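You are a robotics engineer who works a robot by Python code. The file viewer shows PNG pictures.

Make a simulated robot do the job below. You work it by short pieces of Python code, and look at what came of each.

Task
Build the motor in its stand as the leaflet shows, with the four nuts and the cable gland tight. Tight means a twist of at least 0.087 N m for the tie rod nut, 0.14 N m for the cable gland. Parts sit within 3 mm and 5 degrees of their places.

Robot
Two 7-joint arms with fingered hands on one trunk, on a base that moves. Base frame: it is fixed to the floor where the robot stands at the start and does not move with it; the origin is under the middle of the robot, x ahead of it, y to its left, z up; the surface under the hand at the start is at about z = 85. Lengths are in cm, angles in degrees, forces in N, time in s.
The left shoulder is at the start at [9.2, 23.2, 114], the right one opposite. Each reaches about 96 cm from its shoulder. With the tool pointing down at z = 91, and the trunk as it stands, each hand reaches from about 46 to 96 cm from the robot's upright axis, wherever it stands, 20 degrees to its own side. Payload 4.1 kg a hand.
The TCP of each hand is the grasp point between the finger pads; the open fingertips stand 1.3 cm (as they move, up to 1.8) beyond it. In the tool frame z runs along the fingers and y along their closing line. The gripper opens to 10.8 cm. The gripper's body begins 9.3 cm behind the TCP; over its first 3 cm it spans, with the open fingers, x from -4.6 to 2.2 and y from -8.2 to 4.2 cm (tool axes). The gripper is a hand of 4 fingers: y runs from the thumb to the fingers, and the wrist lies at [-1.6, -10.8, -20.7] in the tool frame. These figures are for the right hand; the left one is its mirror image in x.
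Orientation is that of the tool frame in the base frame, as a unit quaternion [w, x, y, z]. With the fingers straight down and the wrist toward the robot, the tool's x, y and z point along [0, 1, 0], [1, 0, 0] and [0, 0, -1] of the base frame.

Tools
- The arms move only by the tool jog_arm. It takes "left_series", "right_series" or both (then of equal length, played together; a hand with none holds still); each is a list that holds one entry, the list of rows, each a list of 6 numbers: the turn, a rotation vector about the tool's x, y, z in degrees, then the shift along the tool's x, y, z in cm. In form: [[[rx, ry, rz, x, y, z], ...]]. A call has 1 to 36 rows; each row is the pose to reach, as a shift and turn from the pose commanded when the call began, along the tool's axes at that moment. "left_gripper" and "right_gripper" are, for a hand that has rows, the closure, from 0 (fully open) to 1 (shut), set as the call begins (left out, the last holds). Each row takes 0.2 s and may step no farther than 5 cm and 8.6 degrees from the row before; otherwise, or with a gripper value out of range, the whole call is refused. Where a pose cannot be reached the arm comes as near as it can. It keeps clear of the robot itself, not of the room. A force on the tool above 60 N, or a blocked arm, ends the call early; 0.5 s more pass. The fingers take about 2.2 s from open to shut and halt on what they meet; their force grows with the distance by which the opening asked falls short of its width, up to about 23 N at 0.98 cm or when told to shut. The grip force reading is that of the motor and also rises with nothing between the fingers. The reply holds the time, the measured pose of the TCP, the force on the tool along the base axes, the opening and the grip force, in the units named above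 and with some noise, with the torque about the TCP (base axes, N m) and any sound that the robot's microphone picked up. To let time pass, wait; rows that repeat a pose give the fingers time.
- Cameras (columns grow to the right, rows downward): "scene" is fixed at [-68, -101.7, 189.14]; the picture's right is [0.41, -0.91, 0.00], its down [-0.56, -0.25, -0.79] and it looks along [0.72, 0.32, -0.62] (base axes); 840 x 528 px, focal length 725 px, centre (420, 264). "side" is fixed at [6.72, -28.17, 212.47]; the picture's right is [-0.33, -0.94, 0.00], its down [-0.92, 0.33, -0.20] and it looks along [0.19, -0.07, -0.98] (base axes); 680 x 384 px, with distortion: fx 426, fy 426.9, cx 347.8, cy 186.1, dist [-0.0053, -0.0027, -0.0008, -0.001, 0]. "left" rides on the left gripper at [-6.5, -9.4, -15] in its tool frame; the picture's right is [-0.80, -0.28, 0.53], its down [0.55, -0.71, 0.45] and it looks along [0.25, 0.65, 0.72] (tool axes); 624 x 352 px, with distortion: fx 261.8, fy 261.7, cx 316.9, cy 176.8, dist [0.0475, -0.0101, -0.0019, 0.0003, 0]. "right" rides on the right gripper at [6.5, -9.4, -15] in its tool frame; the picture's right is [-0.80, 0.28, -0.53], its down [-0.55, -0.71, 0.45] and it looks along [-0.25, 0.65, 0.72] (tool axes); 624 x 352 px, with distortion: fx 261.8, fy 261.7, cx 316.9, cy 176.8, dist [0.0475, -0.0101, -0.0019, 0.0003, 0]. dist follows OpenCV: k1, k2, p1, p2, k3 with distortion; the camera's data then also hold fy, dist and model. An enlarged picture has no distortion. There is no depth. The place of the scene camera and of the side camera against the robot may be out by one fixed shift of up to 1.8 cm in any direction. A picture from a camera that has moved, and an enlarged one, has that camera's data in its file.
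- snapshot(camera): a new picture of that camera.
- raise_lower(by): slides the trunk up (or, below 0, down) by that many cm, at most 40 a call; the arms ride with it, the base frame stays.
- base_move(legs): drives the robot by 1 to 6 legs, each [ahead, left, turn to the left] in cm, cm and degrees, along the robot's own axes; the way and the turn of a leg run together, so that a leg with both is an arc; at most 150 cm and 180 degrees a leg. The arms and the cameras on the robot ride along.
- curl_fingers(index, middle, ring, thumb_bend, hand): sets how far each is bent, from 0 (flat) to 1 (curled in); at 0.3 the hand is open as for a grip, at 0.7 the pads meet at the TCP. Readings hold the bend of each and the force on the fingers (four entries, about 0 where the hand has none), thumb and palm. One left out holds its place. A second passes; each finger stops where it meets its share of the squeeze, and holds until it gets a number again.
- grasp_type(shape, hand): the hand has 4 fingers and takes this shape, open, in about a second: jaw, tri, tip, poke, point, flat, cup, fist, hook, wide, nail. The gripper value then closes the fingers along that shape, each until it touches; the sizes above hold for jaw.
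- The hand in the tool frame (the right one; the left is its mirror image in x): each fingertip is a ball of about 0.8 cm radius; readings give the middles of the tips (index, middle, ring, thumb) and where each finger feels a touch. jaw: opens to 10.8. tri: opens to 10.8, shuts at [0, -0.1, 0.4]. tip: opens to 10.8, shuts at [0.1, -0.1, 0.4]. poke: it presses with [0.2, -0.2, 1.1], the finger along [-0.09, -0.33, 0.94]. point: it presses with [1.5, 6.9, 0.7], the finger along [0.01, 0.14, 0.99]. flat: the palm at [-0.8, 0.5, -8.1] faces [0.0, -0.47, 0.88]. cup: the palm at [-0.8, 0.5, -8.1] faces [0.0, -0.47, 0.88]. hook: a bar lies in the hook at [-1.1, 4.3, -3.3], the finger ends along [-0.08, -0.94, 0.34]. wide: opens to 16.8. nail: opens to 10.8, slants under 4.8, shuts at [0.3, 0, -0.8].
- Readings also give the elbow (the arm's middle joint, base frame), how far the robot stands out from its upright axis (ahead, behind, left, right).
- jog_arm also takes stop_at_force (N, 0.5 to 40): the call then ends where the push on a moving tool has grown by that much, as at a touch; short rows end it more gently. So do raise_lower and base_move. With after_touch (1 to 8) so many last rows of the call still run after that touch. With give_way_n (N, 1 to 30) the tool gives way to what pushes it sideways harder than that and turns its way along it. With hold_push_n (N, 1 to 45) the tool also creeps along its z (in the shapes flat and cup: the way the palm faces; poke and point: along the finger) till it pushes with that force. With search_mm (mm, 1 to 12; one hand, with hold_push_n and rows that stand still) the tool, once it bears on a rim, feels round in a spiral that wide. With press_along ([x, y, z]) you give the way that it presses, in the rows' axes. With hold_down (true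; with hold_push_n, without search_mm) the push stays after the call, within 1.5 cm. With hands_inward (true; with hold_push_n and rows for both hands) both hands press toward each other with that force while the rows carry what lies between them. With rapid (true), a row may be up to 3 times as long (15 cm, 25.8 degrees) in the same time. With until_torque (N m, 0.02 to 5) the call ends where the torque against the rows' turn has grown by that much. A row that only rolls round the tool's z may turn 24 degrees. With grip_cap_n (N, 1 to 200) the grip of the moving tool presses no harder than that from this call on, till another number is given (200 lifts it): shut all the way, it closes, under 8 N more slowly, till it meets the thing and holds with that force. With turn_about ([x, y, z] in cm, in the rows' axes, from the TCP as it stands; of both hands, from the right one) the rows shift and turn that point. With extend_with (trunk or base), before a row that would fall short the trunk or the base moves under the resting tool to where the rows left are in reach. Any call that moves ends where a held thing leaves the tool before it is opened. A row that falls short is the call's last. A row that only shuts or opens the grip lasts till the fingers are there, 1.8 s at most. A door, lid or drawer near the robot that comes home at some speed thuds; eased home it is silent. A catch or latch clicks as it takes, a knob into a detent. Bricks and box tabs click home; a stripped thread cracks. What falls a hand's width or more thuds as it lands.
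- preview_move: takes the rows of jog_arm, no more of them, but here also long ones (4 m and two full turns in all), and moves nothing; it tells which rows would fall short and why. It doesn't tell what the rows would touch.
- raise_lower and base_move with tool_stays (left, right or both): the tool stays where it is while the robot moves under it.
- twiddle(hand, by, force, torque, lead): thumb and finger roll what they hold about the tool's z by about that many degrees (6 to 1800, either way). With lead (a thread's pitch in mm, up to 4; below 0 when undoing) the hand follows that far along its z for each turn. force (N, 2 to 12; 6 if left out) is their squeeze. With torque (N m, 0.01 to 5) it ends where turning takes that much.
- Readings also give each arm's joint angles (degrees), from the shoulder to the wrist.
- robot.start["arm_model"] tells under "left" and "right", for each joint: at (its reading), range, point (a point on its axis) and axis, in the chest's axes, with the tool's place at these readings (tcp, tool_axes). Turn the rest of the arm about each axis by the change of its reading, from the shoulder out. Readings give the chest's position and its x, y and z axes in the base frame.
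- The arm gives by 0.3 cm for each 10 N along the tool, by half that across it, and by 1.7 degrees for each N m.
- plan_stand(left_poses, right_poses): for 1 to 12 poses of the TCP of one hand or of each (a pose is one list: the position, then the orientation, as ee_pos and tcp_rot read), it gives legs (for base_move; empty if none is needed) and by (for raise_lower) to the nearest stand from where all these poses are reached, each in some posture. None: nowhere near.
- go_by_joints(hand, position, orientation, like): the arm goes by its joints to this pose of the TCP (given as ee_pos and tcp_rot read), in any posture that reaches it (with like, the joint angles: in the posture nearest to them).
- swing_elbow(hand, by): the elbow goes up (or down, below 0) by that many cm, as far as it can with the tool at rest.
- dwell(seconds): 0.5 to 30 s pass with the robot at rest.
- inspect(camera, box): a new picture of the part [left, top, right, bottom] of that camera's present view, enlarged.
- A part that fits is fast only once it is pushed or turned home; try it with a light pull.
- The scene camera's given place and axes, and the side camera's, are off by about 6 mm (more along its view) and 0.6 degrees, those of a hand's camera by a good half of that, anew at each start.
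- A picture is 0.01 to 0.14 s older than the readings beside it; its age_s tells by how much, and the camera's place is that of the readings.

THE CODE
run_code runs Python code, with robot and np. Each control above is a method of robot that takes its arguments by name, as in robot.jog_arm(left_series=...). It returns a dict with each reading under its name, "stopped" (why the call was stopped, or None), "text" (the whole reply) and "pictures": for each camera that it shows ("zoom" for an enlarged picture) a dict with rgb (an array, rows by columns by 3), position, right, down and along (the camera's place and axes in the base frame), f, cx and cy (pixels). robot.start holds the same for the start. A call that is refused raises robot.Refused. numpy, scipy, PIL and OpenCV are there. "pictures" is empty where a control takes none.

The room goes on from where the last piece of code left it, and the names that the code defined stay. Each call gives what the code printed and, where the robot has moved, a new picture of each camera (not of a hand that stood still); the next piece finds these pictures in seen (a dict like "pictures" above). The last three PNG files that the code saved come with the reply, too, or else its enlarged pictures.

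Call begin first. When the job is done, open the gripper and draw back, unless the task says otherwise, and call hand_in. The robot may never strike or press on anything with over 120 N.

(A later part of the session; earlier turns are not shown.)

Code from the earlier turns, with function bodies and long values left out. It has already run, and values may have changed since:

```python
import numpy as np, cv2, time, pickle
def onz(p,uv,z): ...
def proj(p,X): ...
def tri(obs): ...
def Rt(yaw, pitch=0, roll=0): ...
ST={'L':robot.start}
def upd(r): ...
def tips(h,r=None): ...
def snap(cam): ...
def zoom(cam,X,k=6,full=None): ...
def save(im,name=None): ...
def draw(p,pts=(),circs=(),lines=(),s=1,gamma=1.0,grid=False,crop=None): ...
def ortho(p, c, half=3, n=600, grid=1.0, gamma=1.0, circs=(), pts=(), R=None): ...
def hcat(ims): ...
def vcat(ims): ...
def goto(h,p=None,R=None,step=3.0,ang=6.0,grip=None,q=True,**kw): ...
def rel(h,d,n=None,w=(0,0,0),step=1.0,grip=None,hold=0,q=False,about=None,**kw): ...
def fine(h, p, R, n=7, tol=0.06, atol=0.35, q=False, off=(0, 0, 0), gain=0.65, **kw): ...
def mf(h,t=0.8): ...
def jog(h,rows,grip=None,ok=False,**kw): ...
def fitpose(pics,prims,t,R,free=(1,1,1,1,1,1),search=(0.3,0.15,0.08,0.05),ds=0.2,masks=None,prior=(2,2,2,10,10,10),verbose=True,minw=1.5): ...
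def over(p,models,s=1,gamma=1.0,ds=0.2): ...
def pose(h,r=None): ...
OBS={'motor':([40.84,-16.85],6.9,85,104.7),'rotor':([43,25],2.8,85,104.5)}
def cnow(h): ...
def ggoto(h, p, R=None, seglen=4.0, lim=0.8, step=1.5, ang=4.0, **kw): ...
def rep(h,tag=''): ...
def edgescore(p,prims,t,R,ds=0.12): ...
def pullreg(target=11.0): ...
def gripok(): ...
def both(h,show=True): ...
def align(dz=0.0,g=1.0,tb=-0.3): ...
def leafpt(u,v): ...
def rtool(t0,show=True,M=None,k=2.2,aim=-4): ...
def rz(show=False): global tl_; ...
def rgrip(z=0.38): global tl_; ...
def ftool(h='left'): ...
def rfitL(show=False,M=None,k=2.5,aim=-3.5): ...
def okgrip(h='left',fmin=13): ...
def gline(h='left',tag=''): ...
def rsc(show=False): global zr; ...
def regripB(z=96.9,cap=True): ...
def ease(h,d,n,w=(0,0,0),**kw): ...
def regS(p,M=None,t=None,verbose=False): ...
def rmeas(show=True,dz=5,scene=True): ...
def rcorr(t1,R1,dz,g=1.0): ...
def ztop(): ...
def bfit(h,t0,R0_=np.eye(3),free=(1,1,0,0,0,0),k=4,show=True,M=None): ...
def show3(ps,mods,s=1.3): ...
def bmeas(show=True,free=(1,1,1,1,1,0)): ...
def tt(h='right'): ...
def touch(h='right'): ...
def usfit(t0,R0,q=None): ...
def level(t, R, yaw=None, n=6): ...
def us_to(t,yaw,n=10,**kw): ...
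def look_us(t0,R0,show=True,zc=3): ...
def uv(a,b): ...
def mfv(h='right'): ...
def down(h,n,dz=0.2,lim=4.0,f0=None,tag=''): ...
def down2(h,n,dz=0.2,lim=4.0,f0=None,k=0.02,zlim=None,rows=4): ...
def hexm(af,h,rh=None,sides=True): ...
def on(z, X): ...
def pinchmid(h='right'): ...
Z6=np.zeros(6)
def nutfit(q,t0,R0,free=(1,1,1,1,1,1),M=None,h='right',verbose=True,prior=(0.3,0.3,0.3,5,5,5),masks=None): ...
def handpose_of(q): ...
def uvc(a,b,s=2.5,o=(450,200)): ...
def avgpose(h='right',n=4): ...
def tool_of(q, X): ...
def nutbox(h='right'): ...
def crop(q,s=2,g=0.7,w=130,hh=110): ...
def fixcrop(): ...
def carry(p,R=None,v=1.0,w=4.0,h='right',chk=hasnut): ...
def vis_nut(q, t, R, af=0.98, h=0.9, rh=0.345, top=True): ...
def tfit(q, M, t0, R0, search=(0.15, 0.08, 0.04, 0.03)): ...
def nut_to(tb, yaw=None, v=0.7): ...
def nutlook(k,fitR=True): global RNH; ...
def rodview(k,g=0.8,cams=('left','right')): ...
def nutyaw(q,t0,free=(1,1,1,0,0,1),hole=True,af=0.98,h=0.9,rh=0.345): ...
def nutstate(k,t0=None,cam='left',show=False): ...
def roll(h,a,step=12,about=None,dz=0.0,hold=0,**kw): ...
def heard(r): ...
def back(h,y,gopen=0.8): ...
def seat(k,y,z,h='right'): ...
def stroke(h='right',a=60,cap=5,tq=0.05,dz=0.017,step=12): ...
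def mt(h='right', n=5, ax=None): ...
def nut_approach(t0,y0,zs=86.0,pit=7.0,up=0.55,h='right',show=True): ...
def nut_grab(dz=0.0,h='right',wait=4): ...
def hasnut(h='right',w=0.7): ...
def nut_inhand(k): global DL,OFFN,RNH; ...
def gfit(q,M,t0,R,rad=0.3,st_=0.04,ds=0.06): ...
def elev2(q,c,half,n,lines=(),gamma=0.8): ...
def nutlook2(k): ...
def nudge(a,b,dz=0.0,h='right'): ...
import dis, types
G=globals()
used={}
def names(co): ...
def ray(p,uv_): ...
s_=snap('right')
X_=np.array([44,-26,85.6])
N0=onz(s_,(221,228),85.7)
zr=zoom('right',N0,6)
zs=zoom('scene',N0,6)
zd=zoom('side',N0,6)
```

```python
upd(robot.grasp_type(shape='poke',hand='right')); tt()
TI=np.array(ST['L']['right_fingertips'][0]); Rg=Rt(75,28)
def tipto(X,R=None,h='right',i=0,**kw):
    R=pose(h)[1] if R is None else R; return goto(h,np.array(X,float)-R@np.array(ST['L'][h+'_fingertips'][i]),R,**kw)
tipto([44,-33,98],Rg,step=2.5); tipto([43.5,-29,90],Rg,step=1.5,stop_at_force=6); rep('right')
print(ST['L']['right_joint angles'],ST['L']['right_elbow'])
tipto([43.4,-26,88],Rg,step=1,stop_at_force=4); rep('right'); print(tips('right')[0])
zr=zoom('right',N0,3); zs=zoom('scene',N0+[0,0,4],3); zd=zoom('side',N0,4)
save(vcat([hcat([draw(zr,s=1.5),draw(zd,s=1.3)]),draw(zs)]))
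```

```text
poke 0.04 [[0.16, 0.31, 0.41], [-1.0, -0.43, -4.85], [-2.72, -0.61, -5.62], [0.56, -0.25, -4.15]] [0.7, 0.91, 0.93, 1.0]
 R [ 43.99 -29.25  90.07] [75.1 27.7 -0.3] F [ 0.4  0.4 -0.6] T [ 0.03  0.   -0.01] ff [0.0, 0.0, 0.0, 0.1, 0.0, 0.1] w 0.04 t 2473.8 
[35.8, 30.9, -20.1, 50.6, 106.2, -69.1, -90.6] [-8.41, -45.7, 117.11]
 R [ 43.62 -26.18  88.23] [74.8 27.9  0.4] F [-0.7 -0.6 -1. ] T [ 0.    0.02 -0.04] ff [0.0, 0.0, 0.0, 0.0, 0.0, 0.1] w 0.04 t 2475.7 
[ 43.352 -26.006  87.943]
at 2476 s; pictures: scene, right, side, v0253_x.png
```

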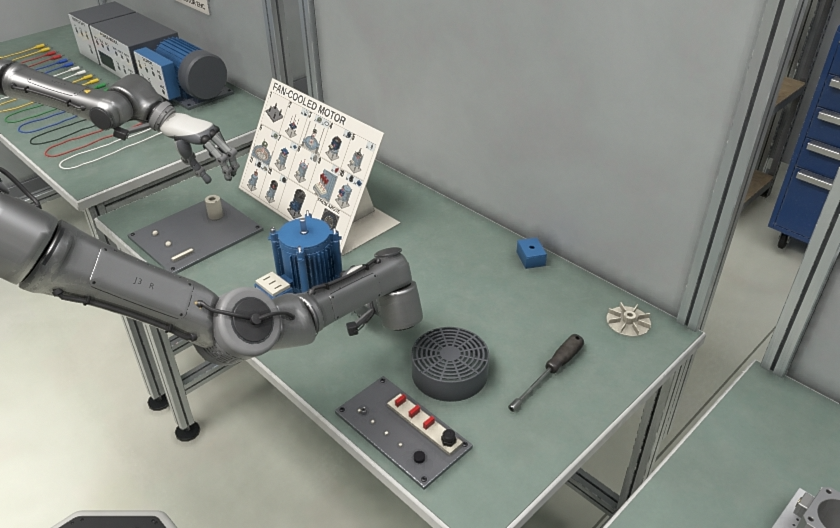

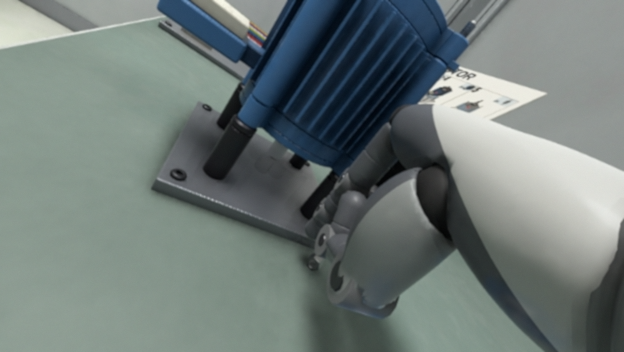

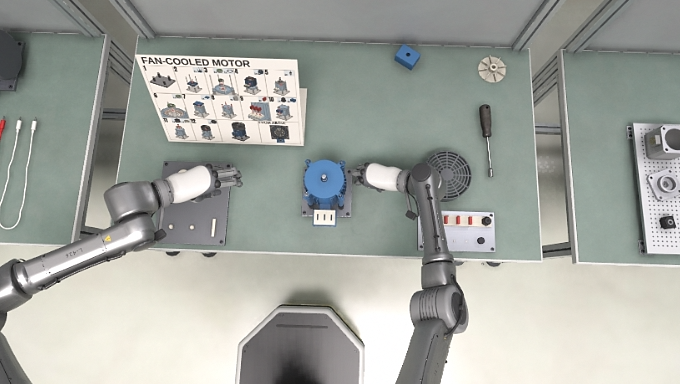

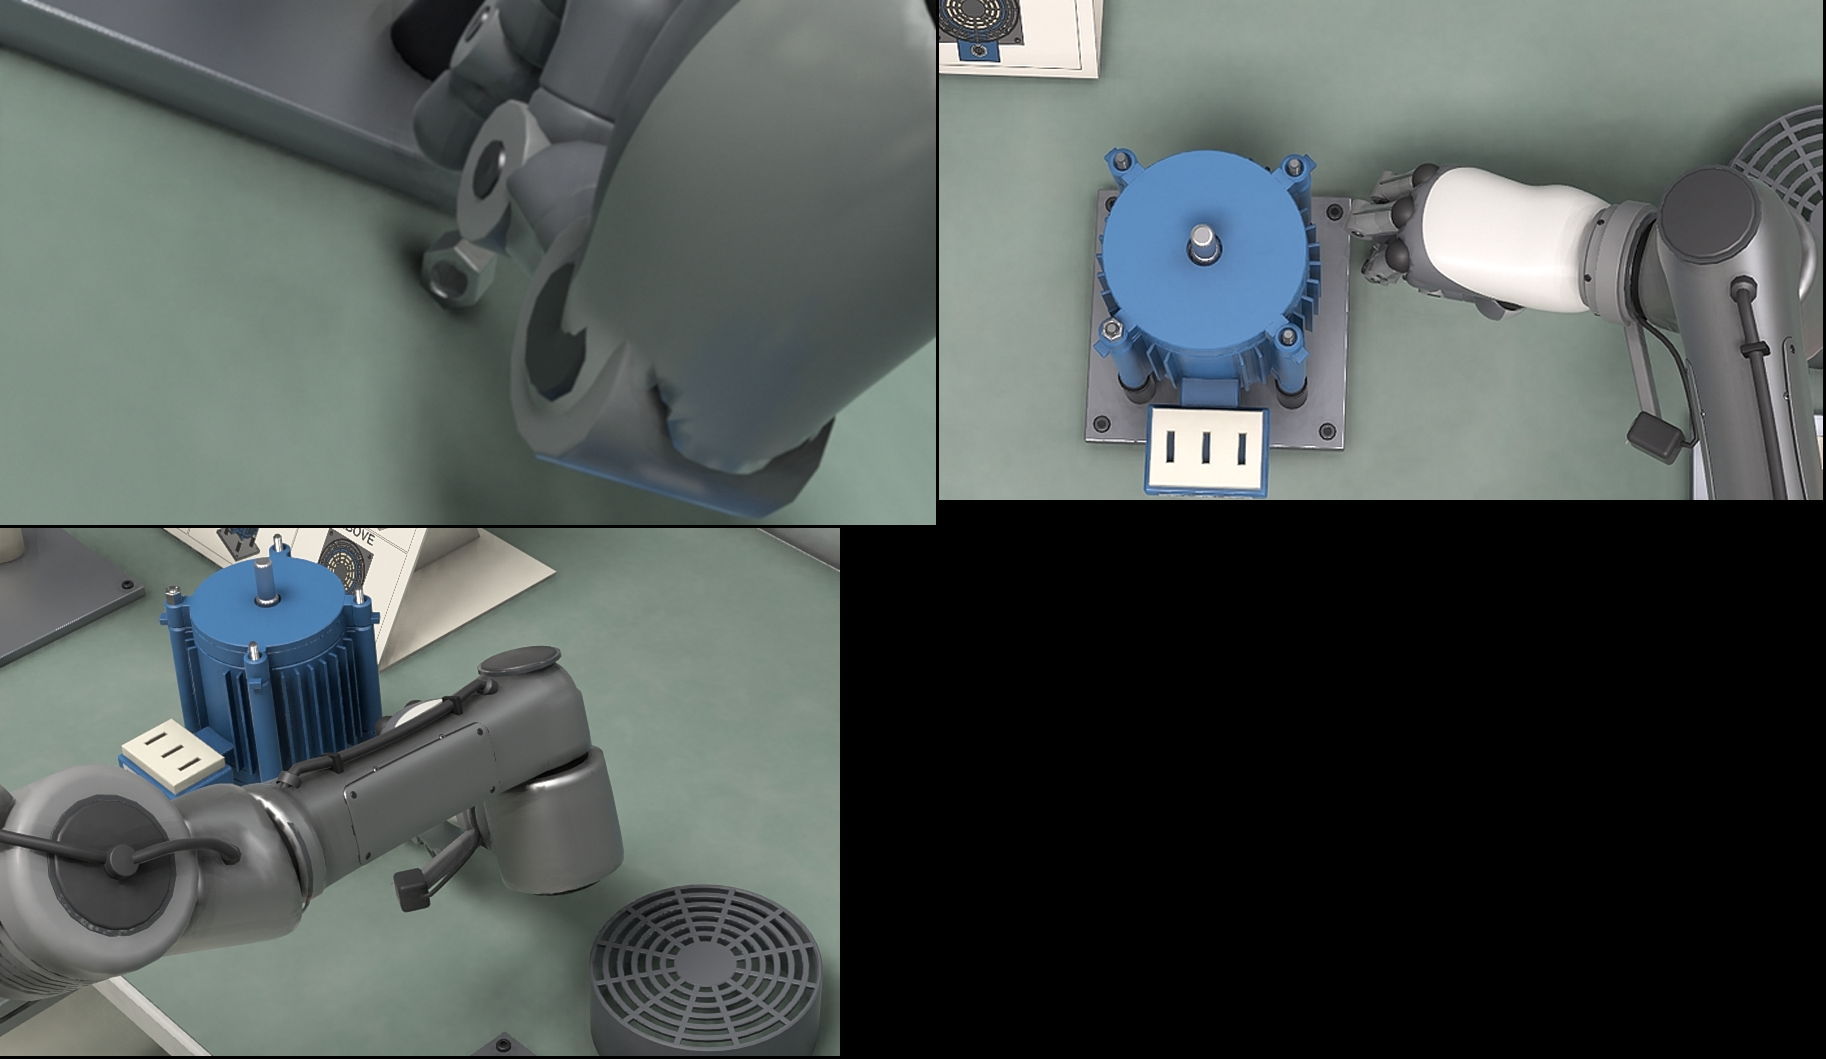

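```python
tipto([43.6,-25.45,86.9],step=0.6,stop_at_force=3); tipto([43.6,-25.45,86.25],step=0.3,stop_at_force=3); rep('right'); print(tips('right')[0])
tipto([44.2,-25.55,86.25],step=0.3,stop_at_force=3); rep('right')
ims=[draw(zoom('right',N0,4))]
tipto([45.3,-26.4,86.15],step=0.3,stop_at_force=3); rep('right'); ims.append(draw(zoom('right',N0,4)))
tipto([46.4,-27.6,86.1],step=0.3,stop_at_force=3); rep('right'); ims.append(draw(zoom('right',N0+[1.5,-1.5,0],4)))
save(hcat(ims))
```

```text
R [ 43.9  -25.58  86.6 ] [74.8 27.8  0.3] F [ 0.6 -0.3  0.6] T [-0.01 -0.    0.  ] ff [0.0, 0.0, 0.0, 0.0, 0.0, 0.0] w 0.04 t 2478.3 
[ 43.635 -25.405  86.313]
 R [ 44.4  -25.71  86.28] [74.6 28.   0.4] F [ 0.4  0.1 -0.2] T [-0.    0.04  0.02] ff [0.0, 0.0, 0.0, 0.1, 0.0, 0.1] w 0.04 t 2479.1 
 R [ 45.49 -26.37  86.71] [74.8 28.1  0.2] F [-0.3  0.2 -0.2] T [0.   0.   0.05] ff [0.3, 0.0, 0.0, 0.1, 0.0, 0.0] w 0.04 t 2480.8 
R p [ 45.43 -26.5   86.81] ypr [74.8 28.1  0.2] F [-0.6  0.7 -0.3] T [ 0.   -0.01  0.  ] w 0.04 g 0.0 stop: None
    right hand out of reach, approached as far as the arm can: row 2 (row 2: the arm is stretched; short by 0.5 cm and 0.0 degrees)
 R [ 45.43 -26.5   86.81] [74.8 28.1  0.2] F [-0.6  0.7 -0.3] T [ 0.   -0.01  0.  ] ff [0.2, 0.0, 0.0, 0.0, 0.1, 0.1] w 0.04 t 2481.6
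at 2482 s; pictures: scene, right, side, v0254_x.png
```

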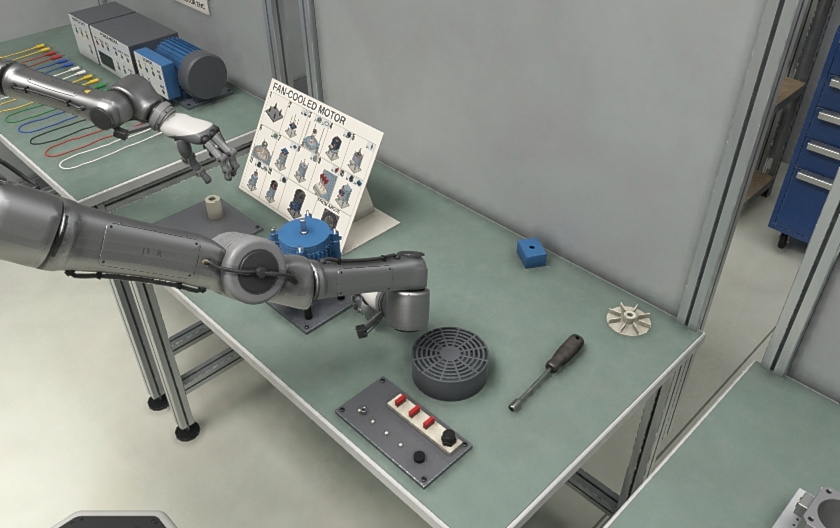

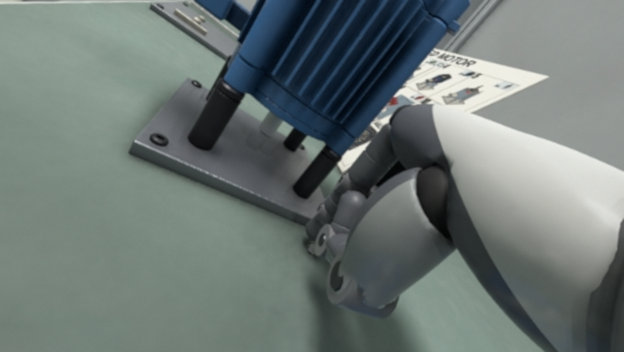

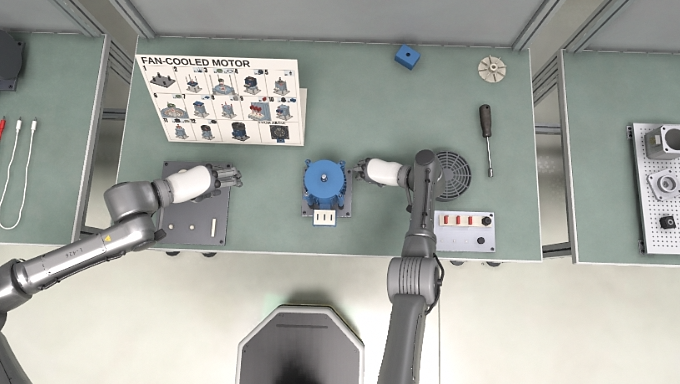

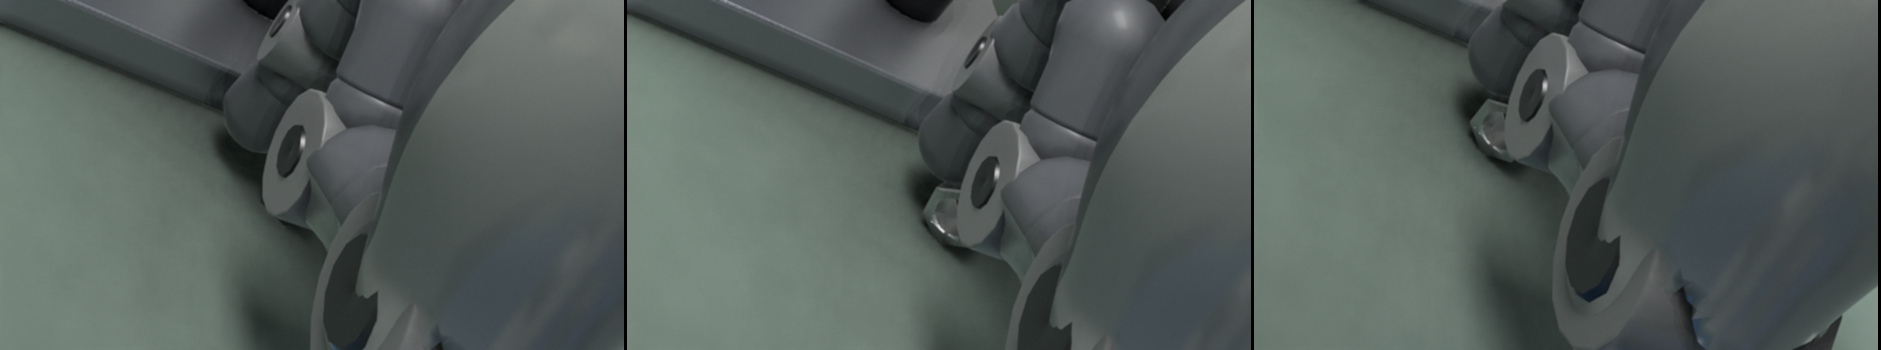

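```python
rel('right',(-1.2,0.2,1.6),step=0.6,q=True,ok=True)
r=upd(robot.raise_lower(by=-12,tool_stays='both')); print(r['stopped'],r['chest position']); rep('right'); rep('left')
print(ST['L']['right_joint angles'],ST['L']['right_elbow'])
rel('right',(1.5,-2,1.5),step=1,q=True)
zr=zoom('right',np.array([45.6,-27.5,85.6]),5)
save(hcat([draw(zr,s=1.5),ortho(zr,np.array([45.6,-27.5,85.6]),3,525)]))
```

```text
None [-24.08, 3.23, 129.62]
 R [ 43.96 -26.15  88.57] [75.  28.1  0.1] F [0.8 0.8 0.8] T [-0.02 -0.02 -0.04] ff [0.0, 0.0, 0.0, 0.0, 0.0, 0.0] w 0.04 t 2485.8 
 L [ 36.97   7.16 108.12] [-61.8  22.    0.1] F [ 0.2  0.2 -0.3] T [0.01 0.03 0.01] ff [0.1, 0.1, 0.0, 0.0, 0.1, 0.0] w 4.66 t 2485.8 
[30.4, 25.6, -3.0, 75.6, 87.0, -78.4, -67.7] [-10.15, -43.03, 101.67]
at 2487 s; pictures: scene, right, side, v0255_x.png
```

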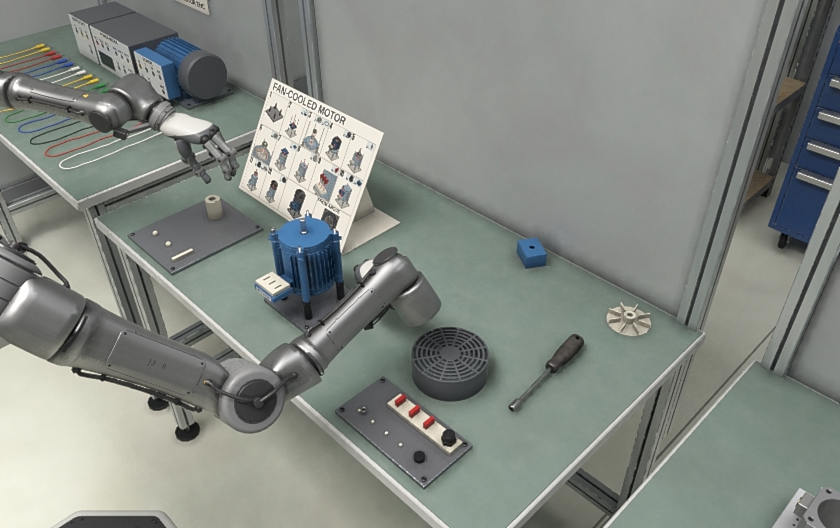

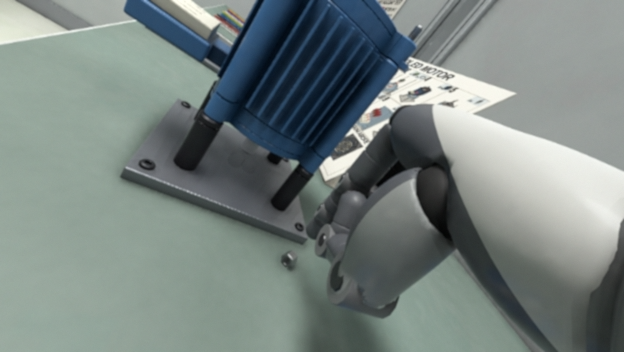

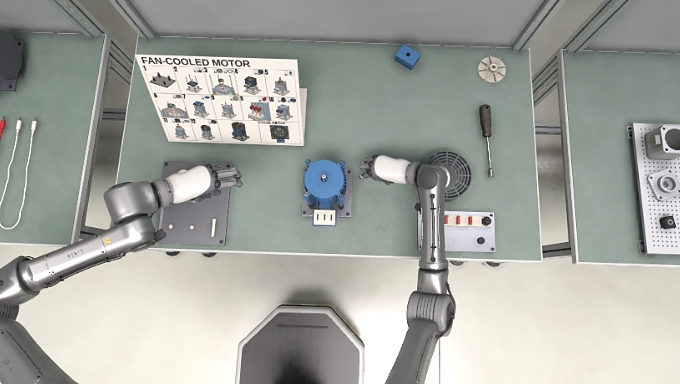

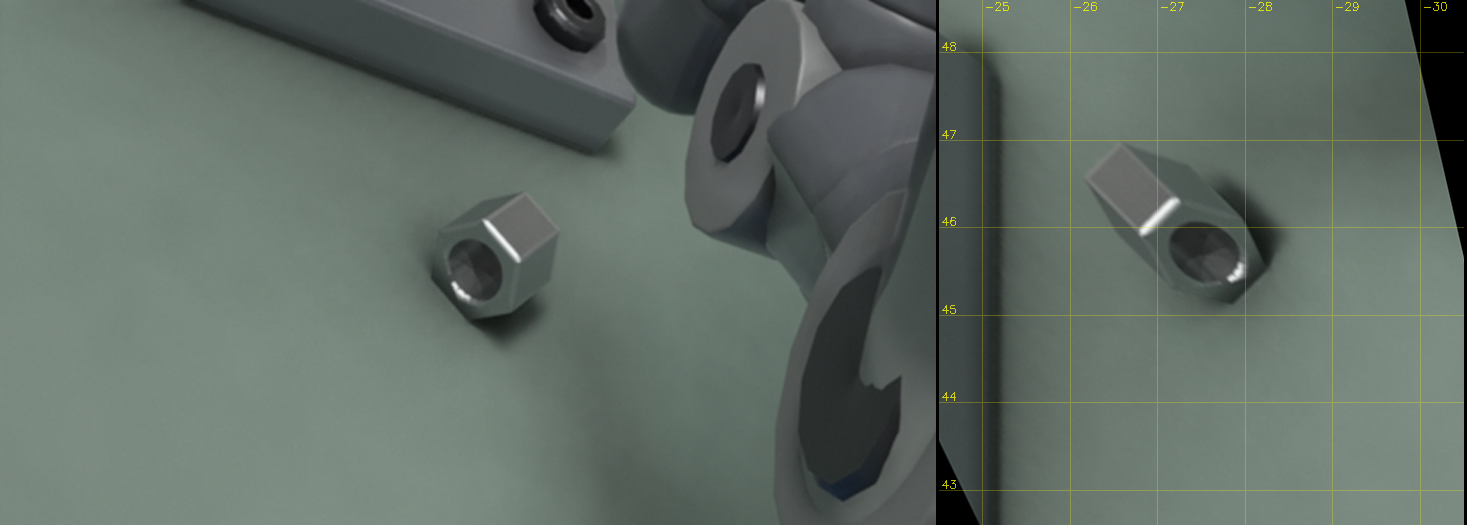

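```python
r=upd(robot.swing_elbow(hand='right',by=12)); print(r['right_joint angles'],r['right_elbow'])
def lyfit(q,t0,az0,zc=None):
    # nut on its side: frame z = the nut's axis (toward the camera's end), x = up
    best=None
    for az in (az0-15,az0,az0+15):
        a=np.array([np.cos(np.radians(az)),np.sin(np.radians(az)),0]); 
        if a@(q['position']-t0)<0: a=-a
        R0=np.c_[[0,0,1.],np.cross(a,[0,0,1.]),a]; tt0=np.array(t0)+0.45*a
        Mv=vis_nut(q,tt0,R0)+[('c',np.zeros(3),0.345)]
        t=gfit(q,Mv,tt0,R0,rad=0.48,st_=0.06); rr=t-q['position']; t=q['position']+rr*((t0[2]-q['position'][2])/rr[2])
        t,R=fitpose([q],Mv,t,R0,free=(1,1,0,0,0,1),search=(0.1,0.06,0.04,0.03),ds=0.04,prior=(0.2,0.2,0.05,5,5,15),verbose=False)
        sc=edgescore(q,Mv,t,R,ds=0.04)
        if best is None or sc>best[0]: best=(sc,t,R,Mv)
    sc,t,R,Mv=best; c=t-0.45*R[:,2]; az=np.degrees(np.arctan2(R[1,2],R[0,2]))%180
    print('lying nut',np.round(c,2),'axis',round(az,1),'score',round(sc,1)); return c,az,over(q,[(Mv,t,R)],ds=0.05,s=1.3)
cN,az,im=lyfit(zr,np.array([46.0,-27.2,85.55]),45)
u=np.array([np.sin(np.radians(az)),-np.cos(np.radians(az)),0]); a=np.array([np.cos(np.radians(az)),np.sin(np.radians(az)),0])
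st0=cN-1.7*u-0.12*a; print(st0)
tipto([st0[0],st0[1],88],step=1.0); tipto([st0[0],st0[1],86.1],step=0.5,stop_at_force=3); rep('right')
e=st0+3.5*u; tipto([e[0],e[1],86.05],Rt(75,22),step=0.3,stop_at_force=3); rep('right')
rel('right',-0.6*u+[0,0,0.5],q=True); rel('right',(2,-1,2.5),step=1,q=True)
X_=cN+2.8*u; zr=zoom('right',X_,4)
save(hcat([im,draw(zr,s=1.3),ortho(zr,X_,3,455)]))
```

```text
[46.3, 49.7, -48.3, 68.3, 132.8, -53.6, -81.5] [-9.96, -53.65, 114.85]
lying nut [ 46.04 -27.21  85.55] axis 45.1 score 4.3
[ 44.75  -26.099  85.55 ]
 R [ 44.92 -26.21  86.57] [74.8 28.1  0.2] F [-0.9 -0.1  0.1] T [-0.01  0.05 -0.01] ff [0.0, 0.0, 0.1, 0.0, 0.0, 0.0] w 0.04 t 2490.4 
 R [ 47.49 -28.94  86.29] [75.2 22.1 -0.1] F [ 0.5 -0.4 -0.2] T [-0.01 -0.01 -0.02] ff [0.0, 0.1, 0.0, 0.0, 0.1, 0.0] w 0.04 t 2493.2
at 2495 s; pictures: scene, right, side
```

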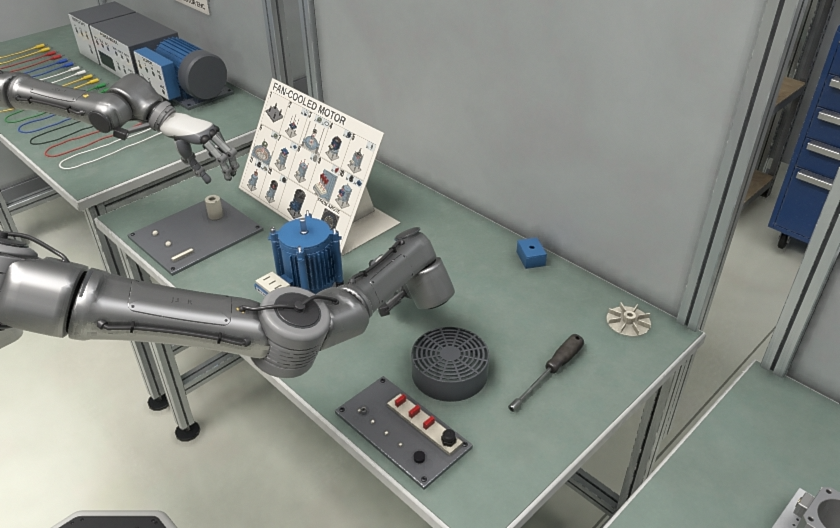

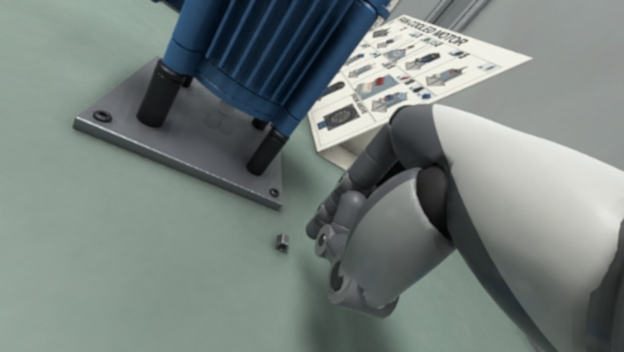

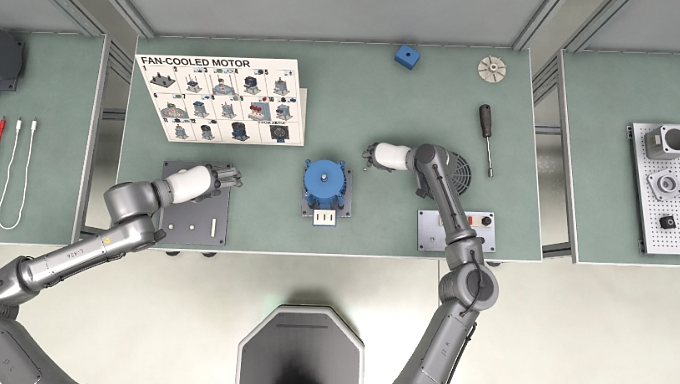

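```python
s_=snap('right'); X_=onz(s_,(283,243),85.55); zr=zoom('right',X_,6); print(X_)
cN,az,im=lyfit(zr,X_,95)
save(hcat([im,ortho(zr,X_,3,455)]))
```

```text
[ 48.154 -28.336  85.55 ]
lying nut [ 48.09 -28.32  85.55] axis 84.1 score 4.4
at 2495 s; pictures: v0257_x.png
```

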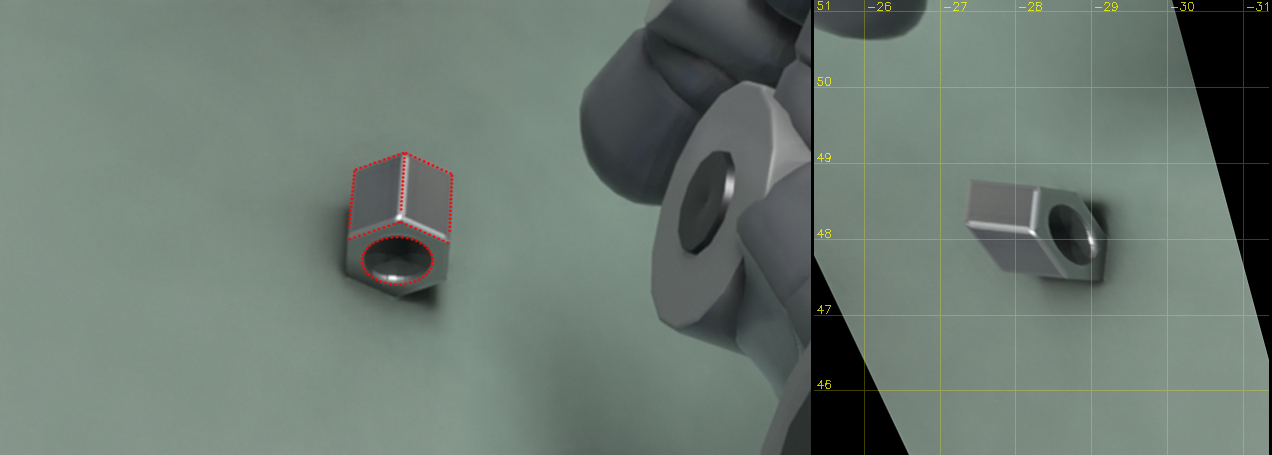

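```python
def pushnut(st0,e,R=None,z=86.05):
    tipto([st0[0],st0[1],88.3],R,step=1.2); tipto([st0[0],st0[1],z],step=0.5,stop_at_force=3)
    tipto([e[0],e[1],z],step=0.25,stop_at_force=3); rep('right')
    u=np.r_[np.array(e[:2])-st0[:2],0]; u/=np.linalg.norm(u)
    rel('right',-0.5*u+[0,0,0.5],q=True); rel('right',(2.5,-1,2.5),step=1,q=True)
pushnut(np.array([46.3,-28.9]),np.array([47.9,-28.9]),Rt(75,18))
X_=np.array([48.5,-28.2,85.55]); zr=zoom('right',X_,5)
save(hcat([draw(zr,s=1.3),ortho(zr,X_,3,455)]))
```

```text
R [ 48.19 -29.05  86.17] [75.  17.8  0.2] F [-0.3  0.4 -0.2] T [ 0.01 -0.02  0.04] ff [0.0, 0.0, 0.0, 0.1, 0.1, 0.0] w 0.04 t 2499.5
at 2501 s; pictures: scene, right, side, v0258_x.png
```

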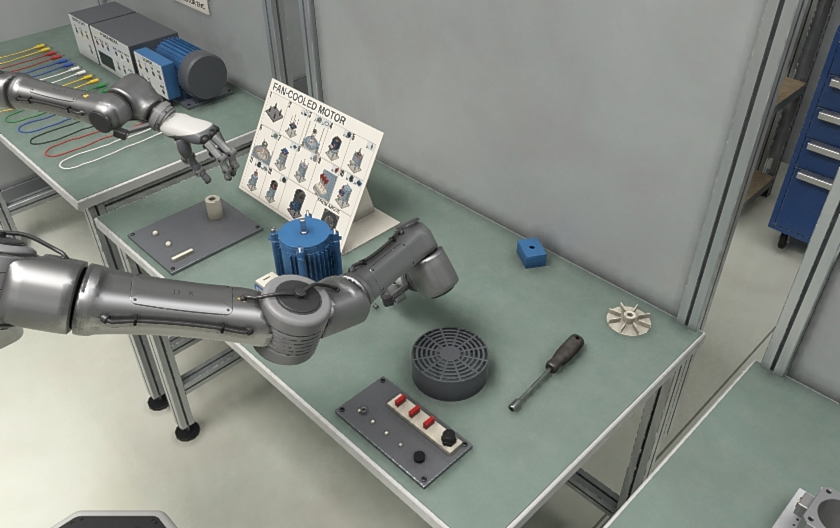

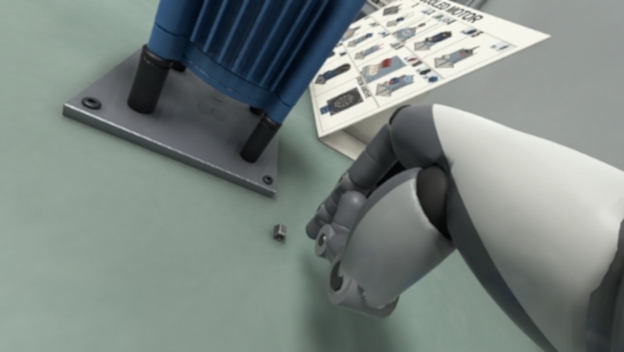

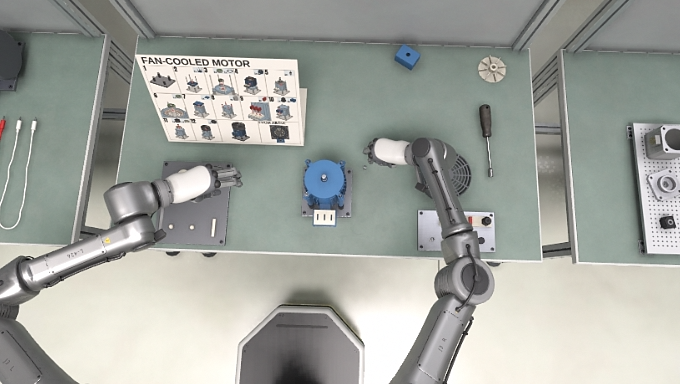

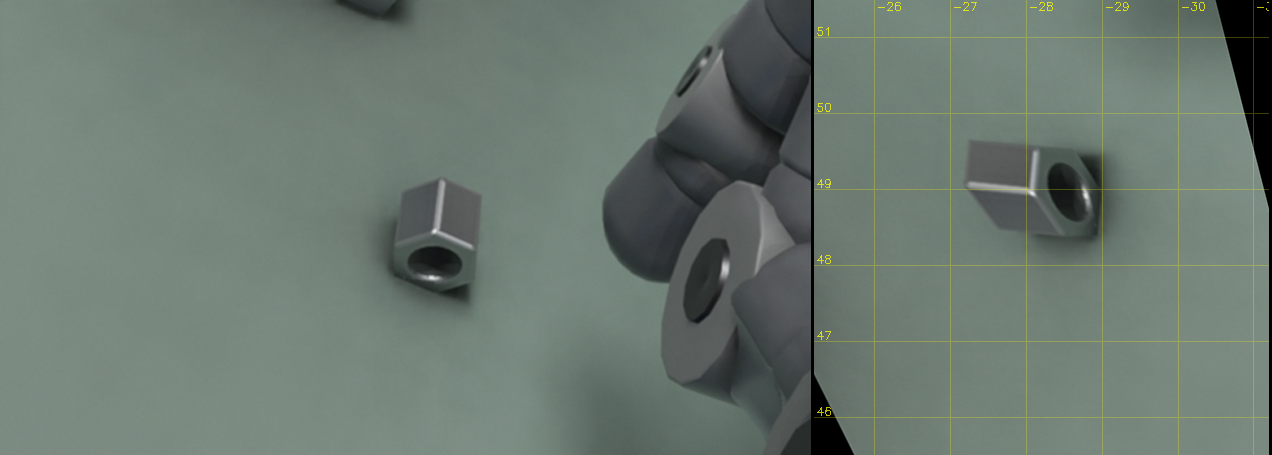

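```python
cN,az,im=lyfit(zr,np.array([48.95,-28.15,85.55]),84)
Rg=Rt(az-90,3.5,22); OFFC=np.array([0.25,0.0,-0.35])
tg=cN-Rg@OFFC; print('cam',tg+Rg@np.array([6.5,-9.4,-15]),'wrist',tg+Rg@np.array([-1.6,-10.8,-20.7]), OBS)
goto('right',np.array([50,-36,96.]),Rt(60,5),step=2.5)
upd(robot.grasp_type(shape='nail',hand='right')); r=jog('right',[Z6]*2,grip=0.8,grip_cap_n=5); tt()
ggoto('right',np.array([50,-36,94.]),Rg); print(cnow('right'),ST['L']['right_joint angles'],ST['L']['right_elbow'])
```

```text
lying nut [ 48.98 -28.13  85.55] axis 85.7 score 4.2
cam [ 38.682 -27.047 100.871] wrist [ 36.426 -36.549 103.032] {'motor': ([40.84, -16.85], 7.0, 85, 106.7), 'rotor': ([43.4, 25.1], 1.9, 85, 91.3)}
nail 2.23 [[0.19, 1.81, -0.86], [-0.99, -0.42, -5.11], [-2.69, -0.82, -5.99], [-0.05, -1.94, -0.9]] [0.71, 0.93, 0.95, 0.3]
R p [ 50.16 -36.11  93.82] ypr [-4.3  3.6 21.8] F [-0.5  0.1 -0.7] T [ 0.    0.   -0.03] w 2.23 g 0.1 stop: None
right {'leafA': 36.3, 'leafH': 26.9, 'wall': 35.3, 'table': 14.6, 'motor': 13.6, 'rotor': 62.4} elb [  7.5 -58.5 122. ]
right {'leafA': 36.3, 'leafH': 26.9, 'wall': 35.3, 'table': 14.6, 'motor': 13.6, 'rotor': 62.4} elb [  7.5 -58.5 122. ]
{'leafA': 36.3, 'leafH': 26.9, 'wall': 35.3, 'table': 14.6, 'motor': 13.6, 'rotor': 62.4} [51.4, 63.1, -72.9, 92.3, 43.8, -28.0, 75.6] [-13.97, -57.29, 122.01]
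at 2514 s; pictures: scene, right, side
```

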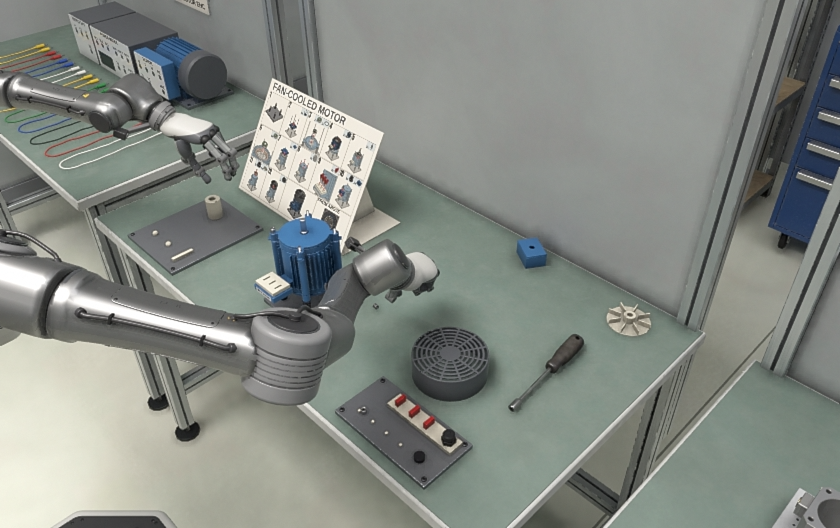

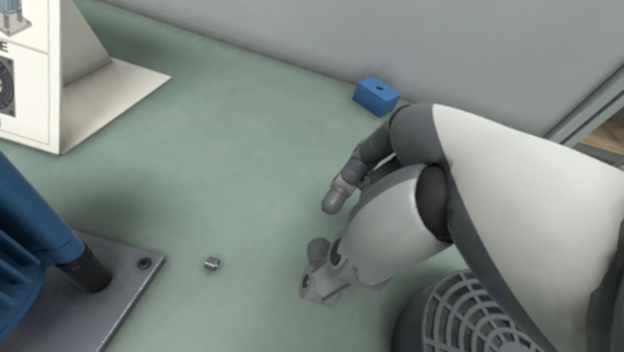

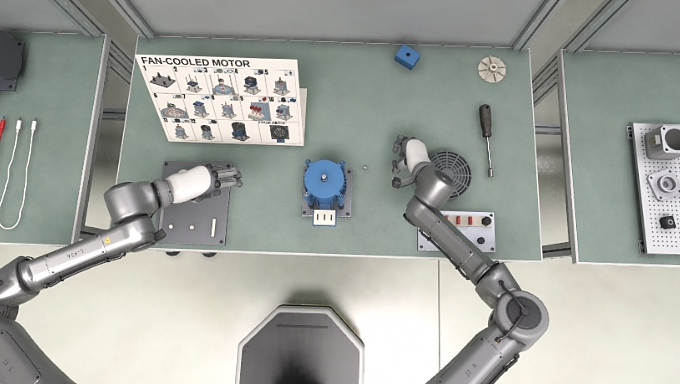

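```python
OFFC=np.array([0.25,0.02,-0.5])
tg=cN-Rg@OFFC; tg[2]=87.2
goto('right',tg+[0,-3,2],Rg,step=1.5,stop_at_force=5); goto('right',tg,Rg,step=0.8,stop_at_force=4); fine('right',tg,Rg,q=True); rep('right')
zr=zoom('right',cN,6); cN,az,im=lyfit(zr,cN,az)
tg=cN-Rg@OFFC; tg[2]=85.6; goto('right',tg,Rg,step=0.5,stop_at_force=3); fine('right',tg,Rg,q=True)
dn=pose('right')[1].T@np.array([0,0,-1.])
r=jog('right',[Z6]*6,hold_push_n=3,press_along=list(dn)); rep('right'); print(touch())
zr2=zoom('right',cN,6); print(tool_of(zr2,cN))
save(hcat([im,draw(zr2,s=1.3)]))
```

```text
R [ 48.95 -28.13  87.17] [-4.2  3.4 21.8] F [-0.7 -0.2 -0.1] T [ 0.01 -0.02  0.01] ff [0.1, 0.1, 0.1, 0.0, 0.0, 0.0] w 2.23 t 2524.3 
lying nut [ 48.94 -28.14  85.55] axis 83.1 score 1.9
 R [ 49.02 -28.25  85.  ] [-4.3  3.3 21.8] F [-0.1  0.9  4.4] T [-0.01  0.06 -0.03] ff [0.0, 0.0, 0.0, 0.0, 4.1, 0.0] w 2.27 t 2531.0 
[None, None, None, [-0.46, -1.73, -0.24]]
[ 0.27  -0.03  -0.438]
at 2531 s; pictures: scene, right, side, v0259_x.png
```

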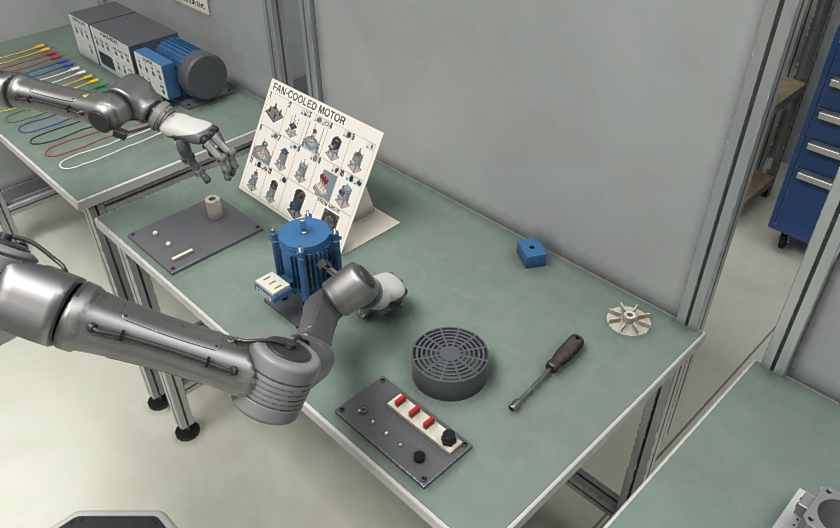

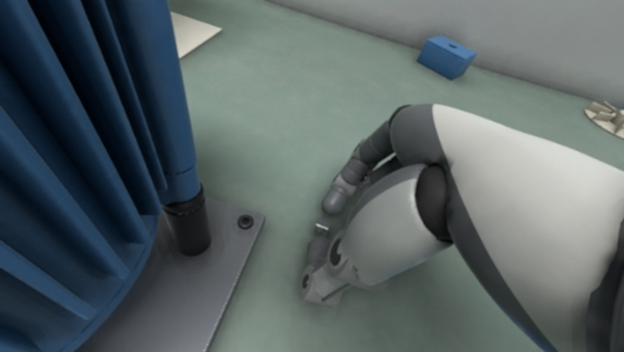

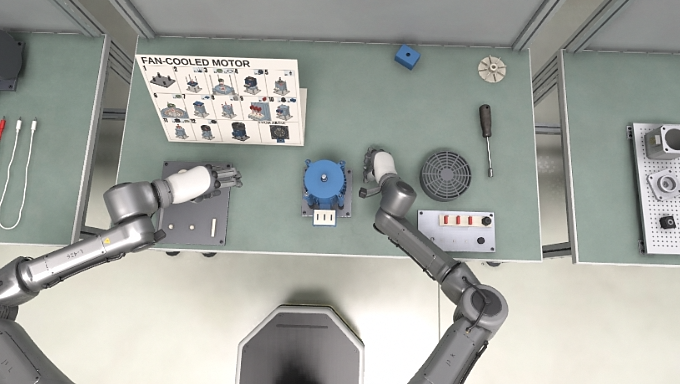

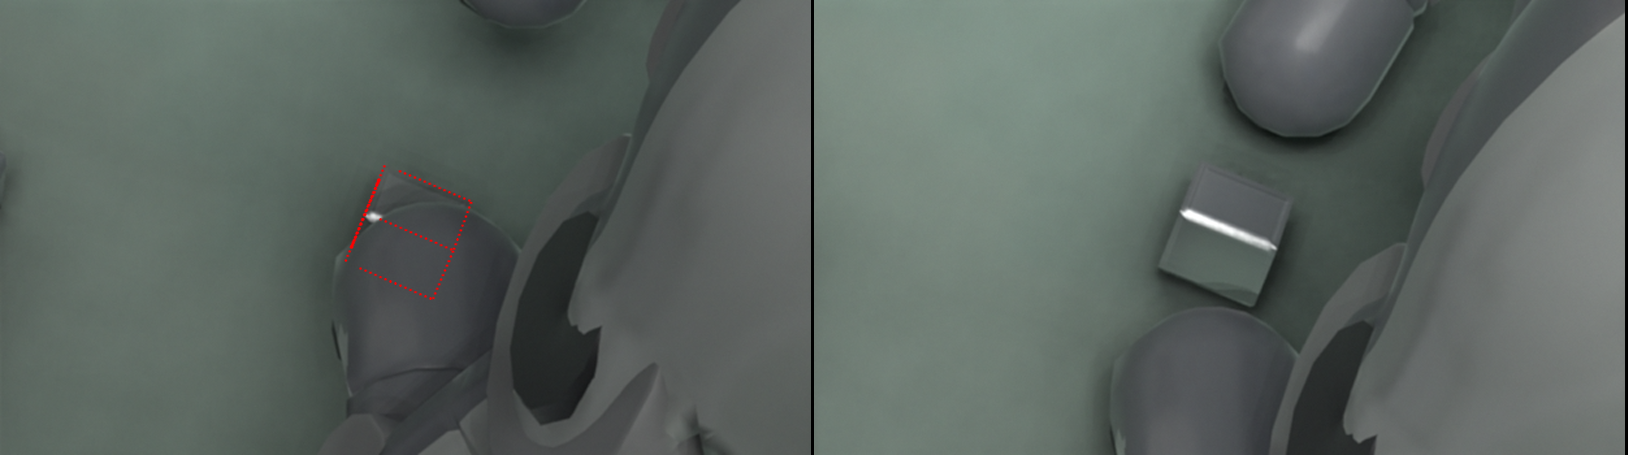

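```python
r=jog('right',[Z6]*8,grip=1.0,grip_cap_n=5,hold_push_n=3,press_along=list(dn),ok=True); gline('right'); print(touch(),r['right_gripper_width'],pose('right')[0])
ims=[crop(fixcrop())]
r=rel('right',(0,0,0.35),n=4,hold=2,ok=True,q=True); mf('right',1.5); gline('right'); print(touch(),ST['L']['right_gripper_width']); ims.append(crop(fixcrop()))
r=rel('right',(0,0,0.45),n=4,hold=2,ok=True,q=True); mf('right',4); gline('right'); print(touch(),ST['L']['right_gripper_width'],pose('right')[0]); ims.append(crop(fixcrop()))
save(hcat(ims))
```

```text
Ftool [ 0.8 -0.1 -2.8] [4.4, 0.0, 0.1, 0.0, 5.2, 0.1] [[0.37, 0.73, -0.88], [-0.87, -0.28, -6.01], [0.17, -1.3, -0.83]] g 4.6 
[[0.2, 0.32, -0.56], None, None, [-0.07, -0.84, -0.47]] 0.61 [ 49.055 -28.257  84.97 ]
 Ftool [-0.2  0.2  0. ] [1.7, 0.1, 0.0, 0.0, 1.9, 0.1] [[0.35, 0.8, -0.67], [-0.92, -0.3, -5.93], [0.23, -1.18, -1.01]] g 3.1 
[[0.14, 0.32, -0.48], None, None, [0.05, -0.58, -0.32]] 0.61
 Ftool [-0.   0.  -0.1] [2.0, 0.1, 0.0, 0.0, 2.2, 0.0] [[0.37, 0.79, -0.82], [-0.87, -0.3, -5.83], [0.17, -1.19, -0.9]] g 3.2 
[[0.25, 0.33, -0.47], None, None, [0.11, -0.57, -0.32]] 0.49 [ 49.035 -28.233  85.89 ]
at 2542 s; pictures: scene, right, side, v0260_x.png
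```

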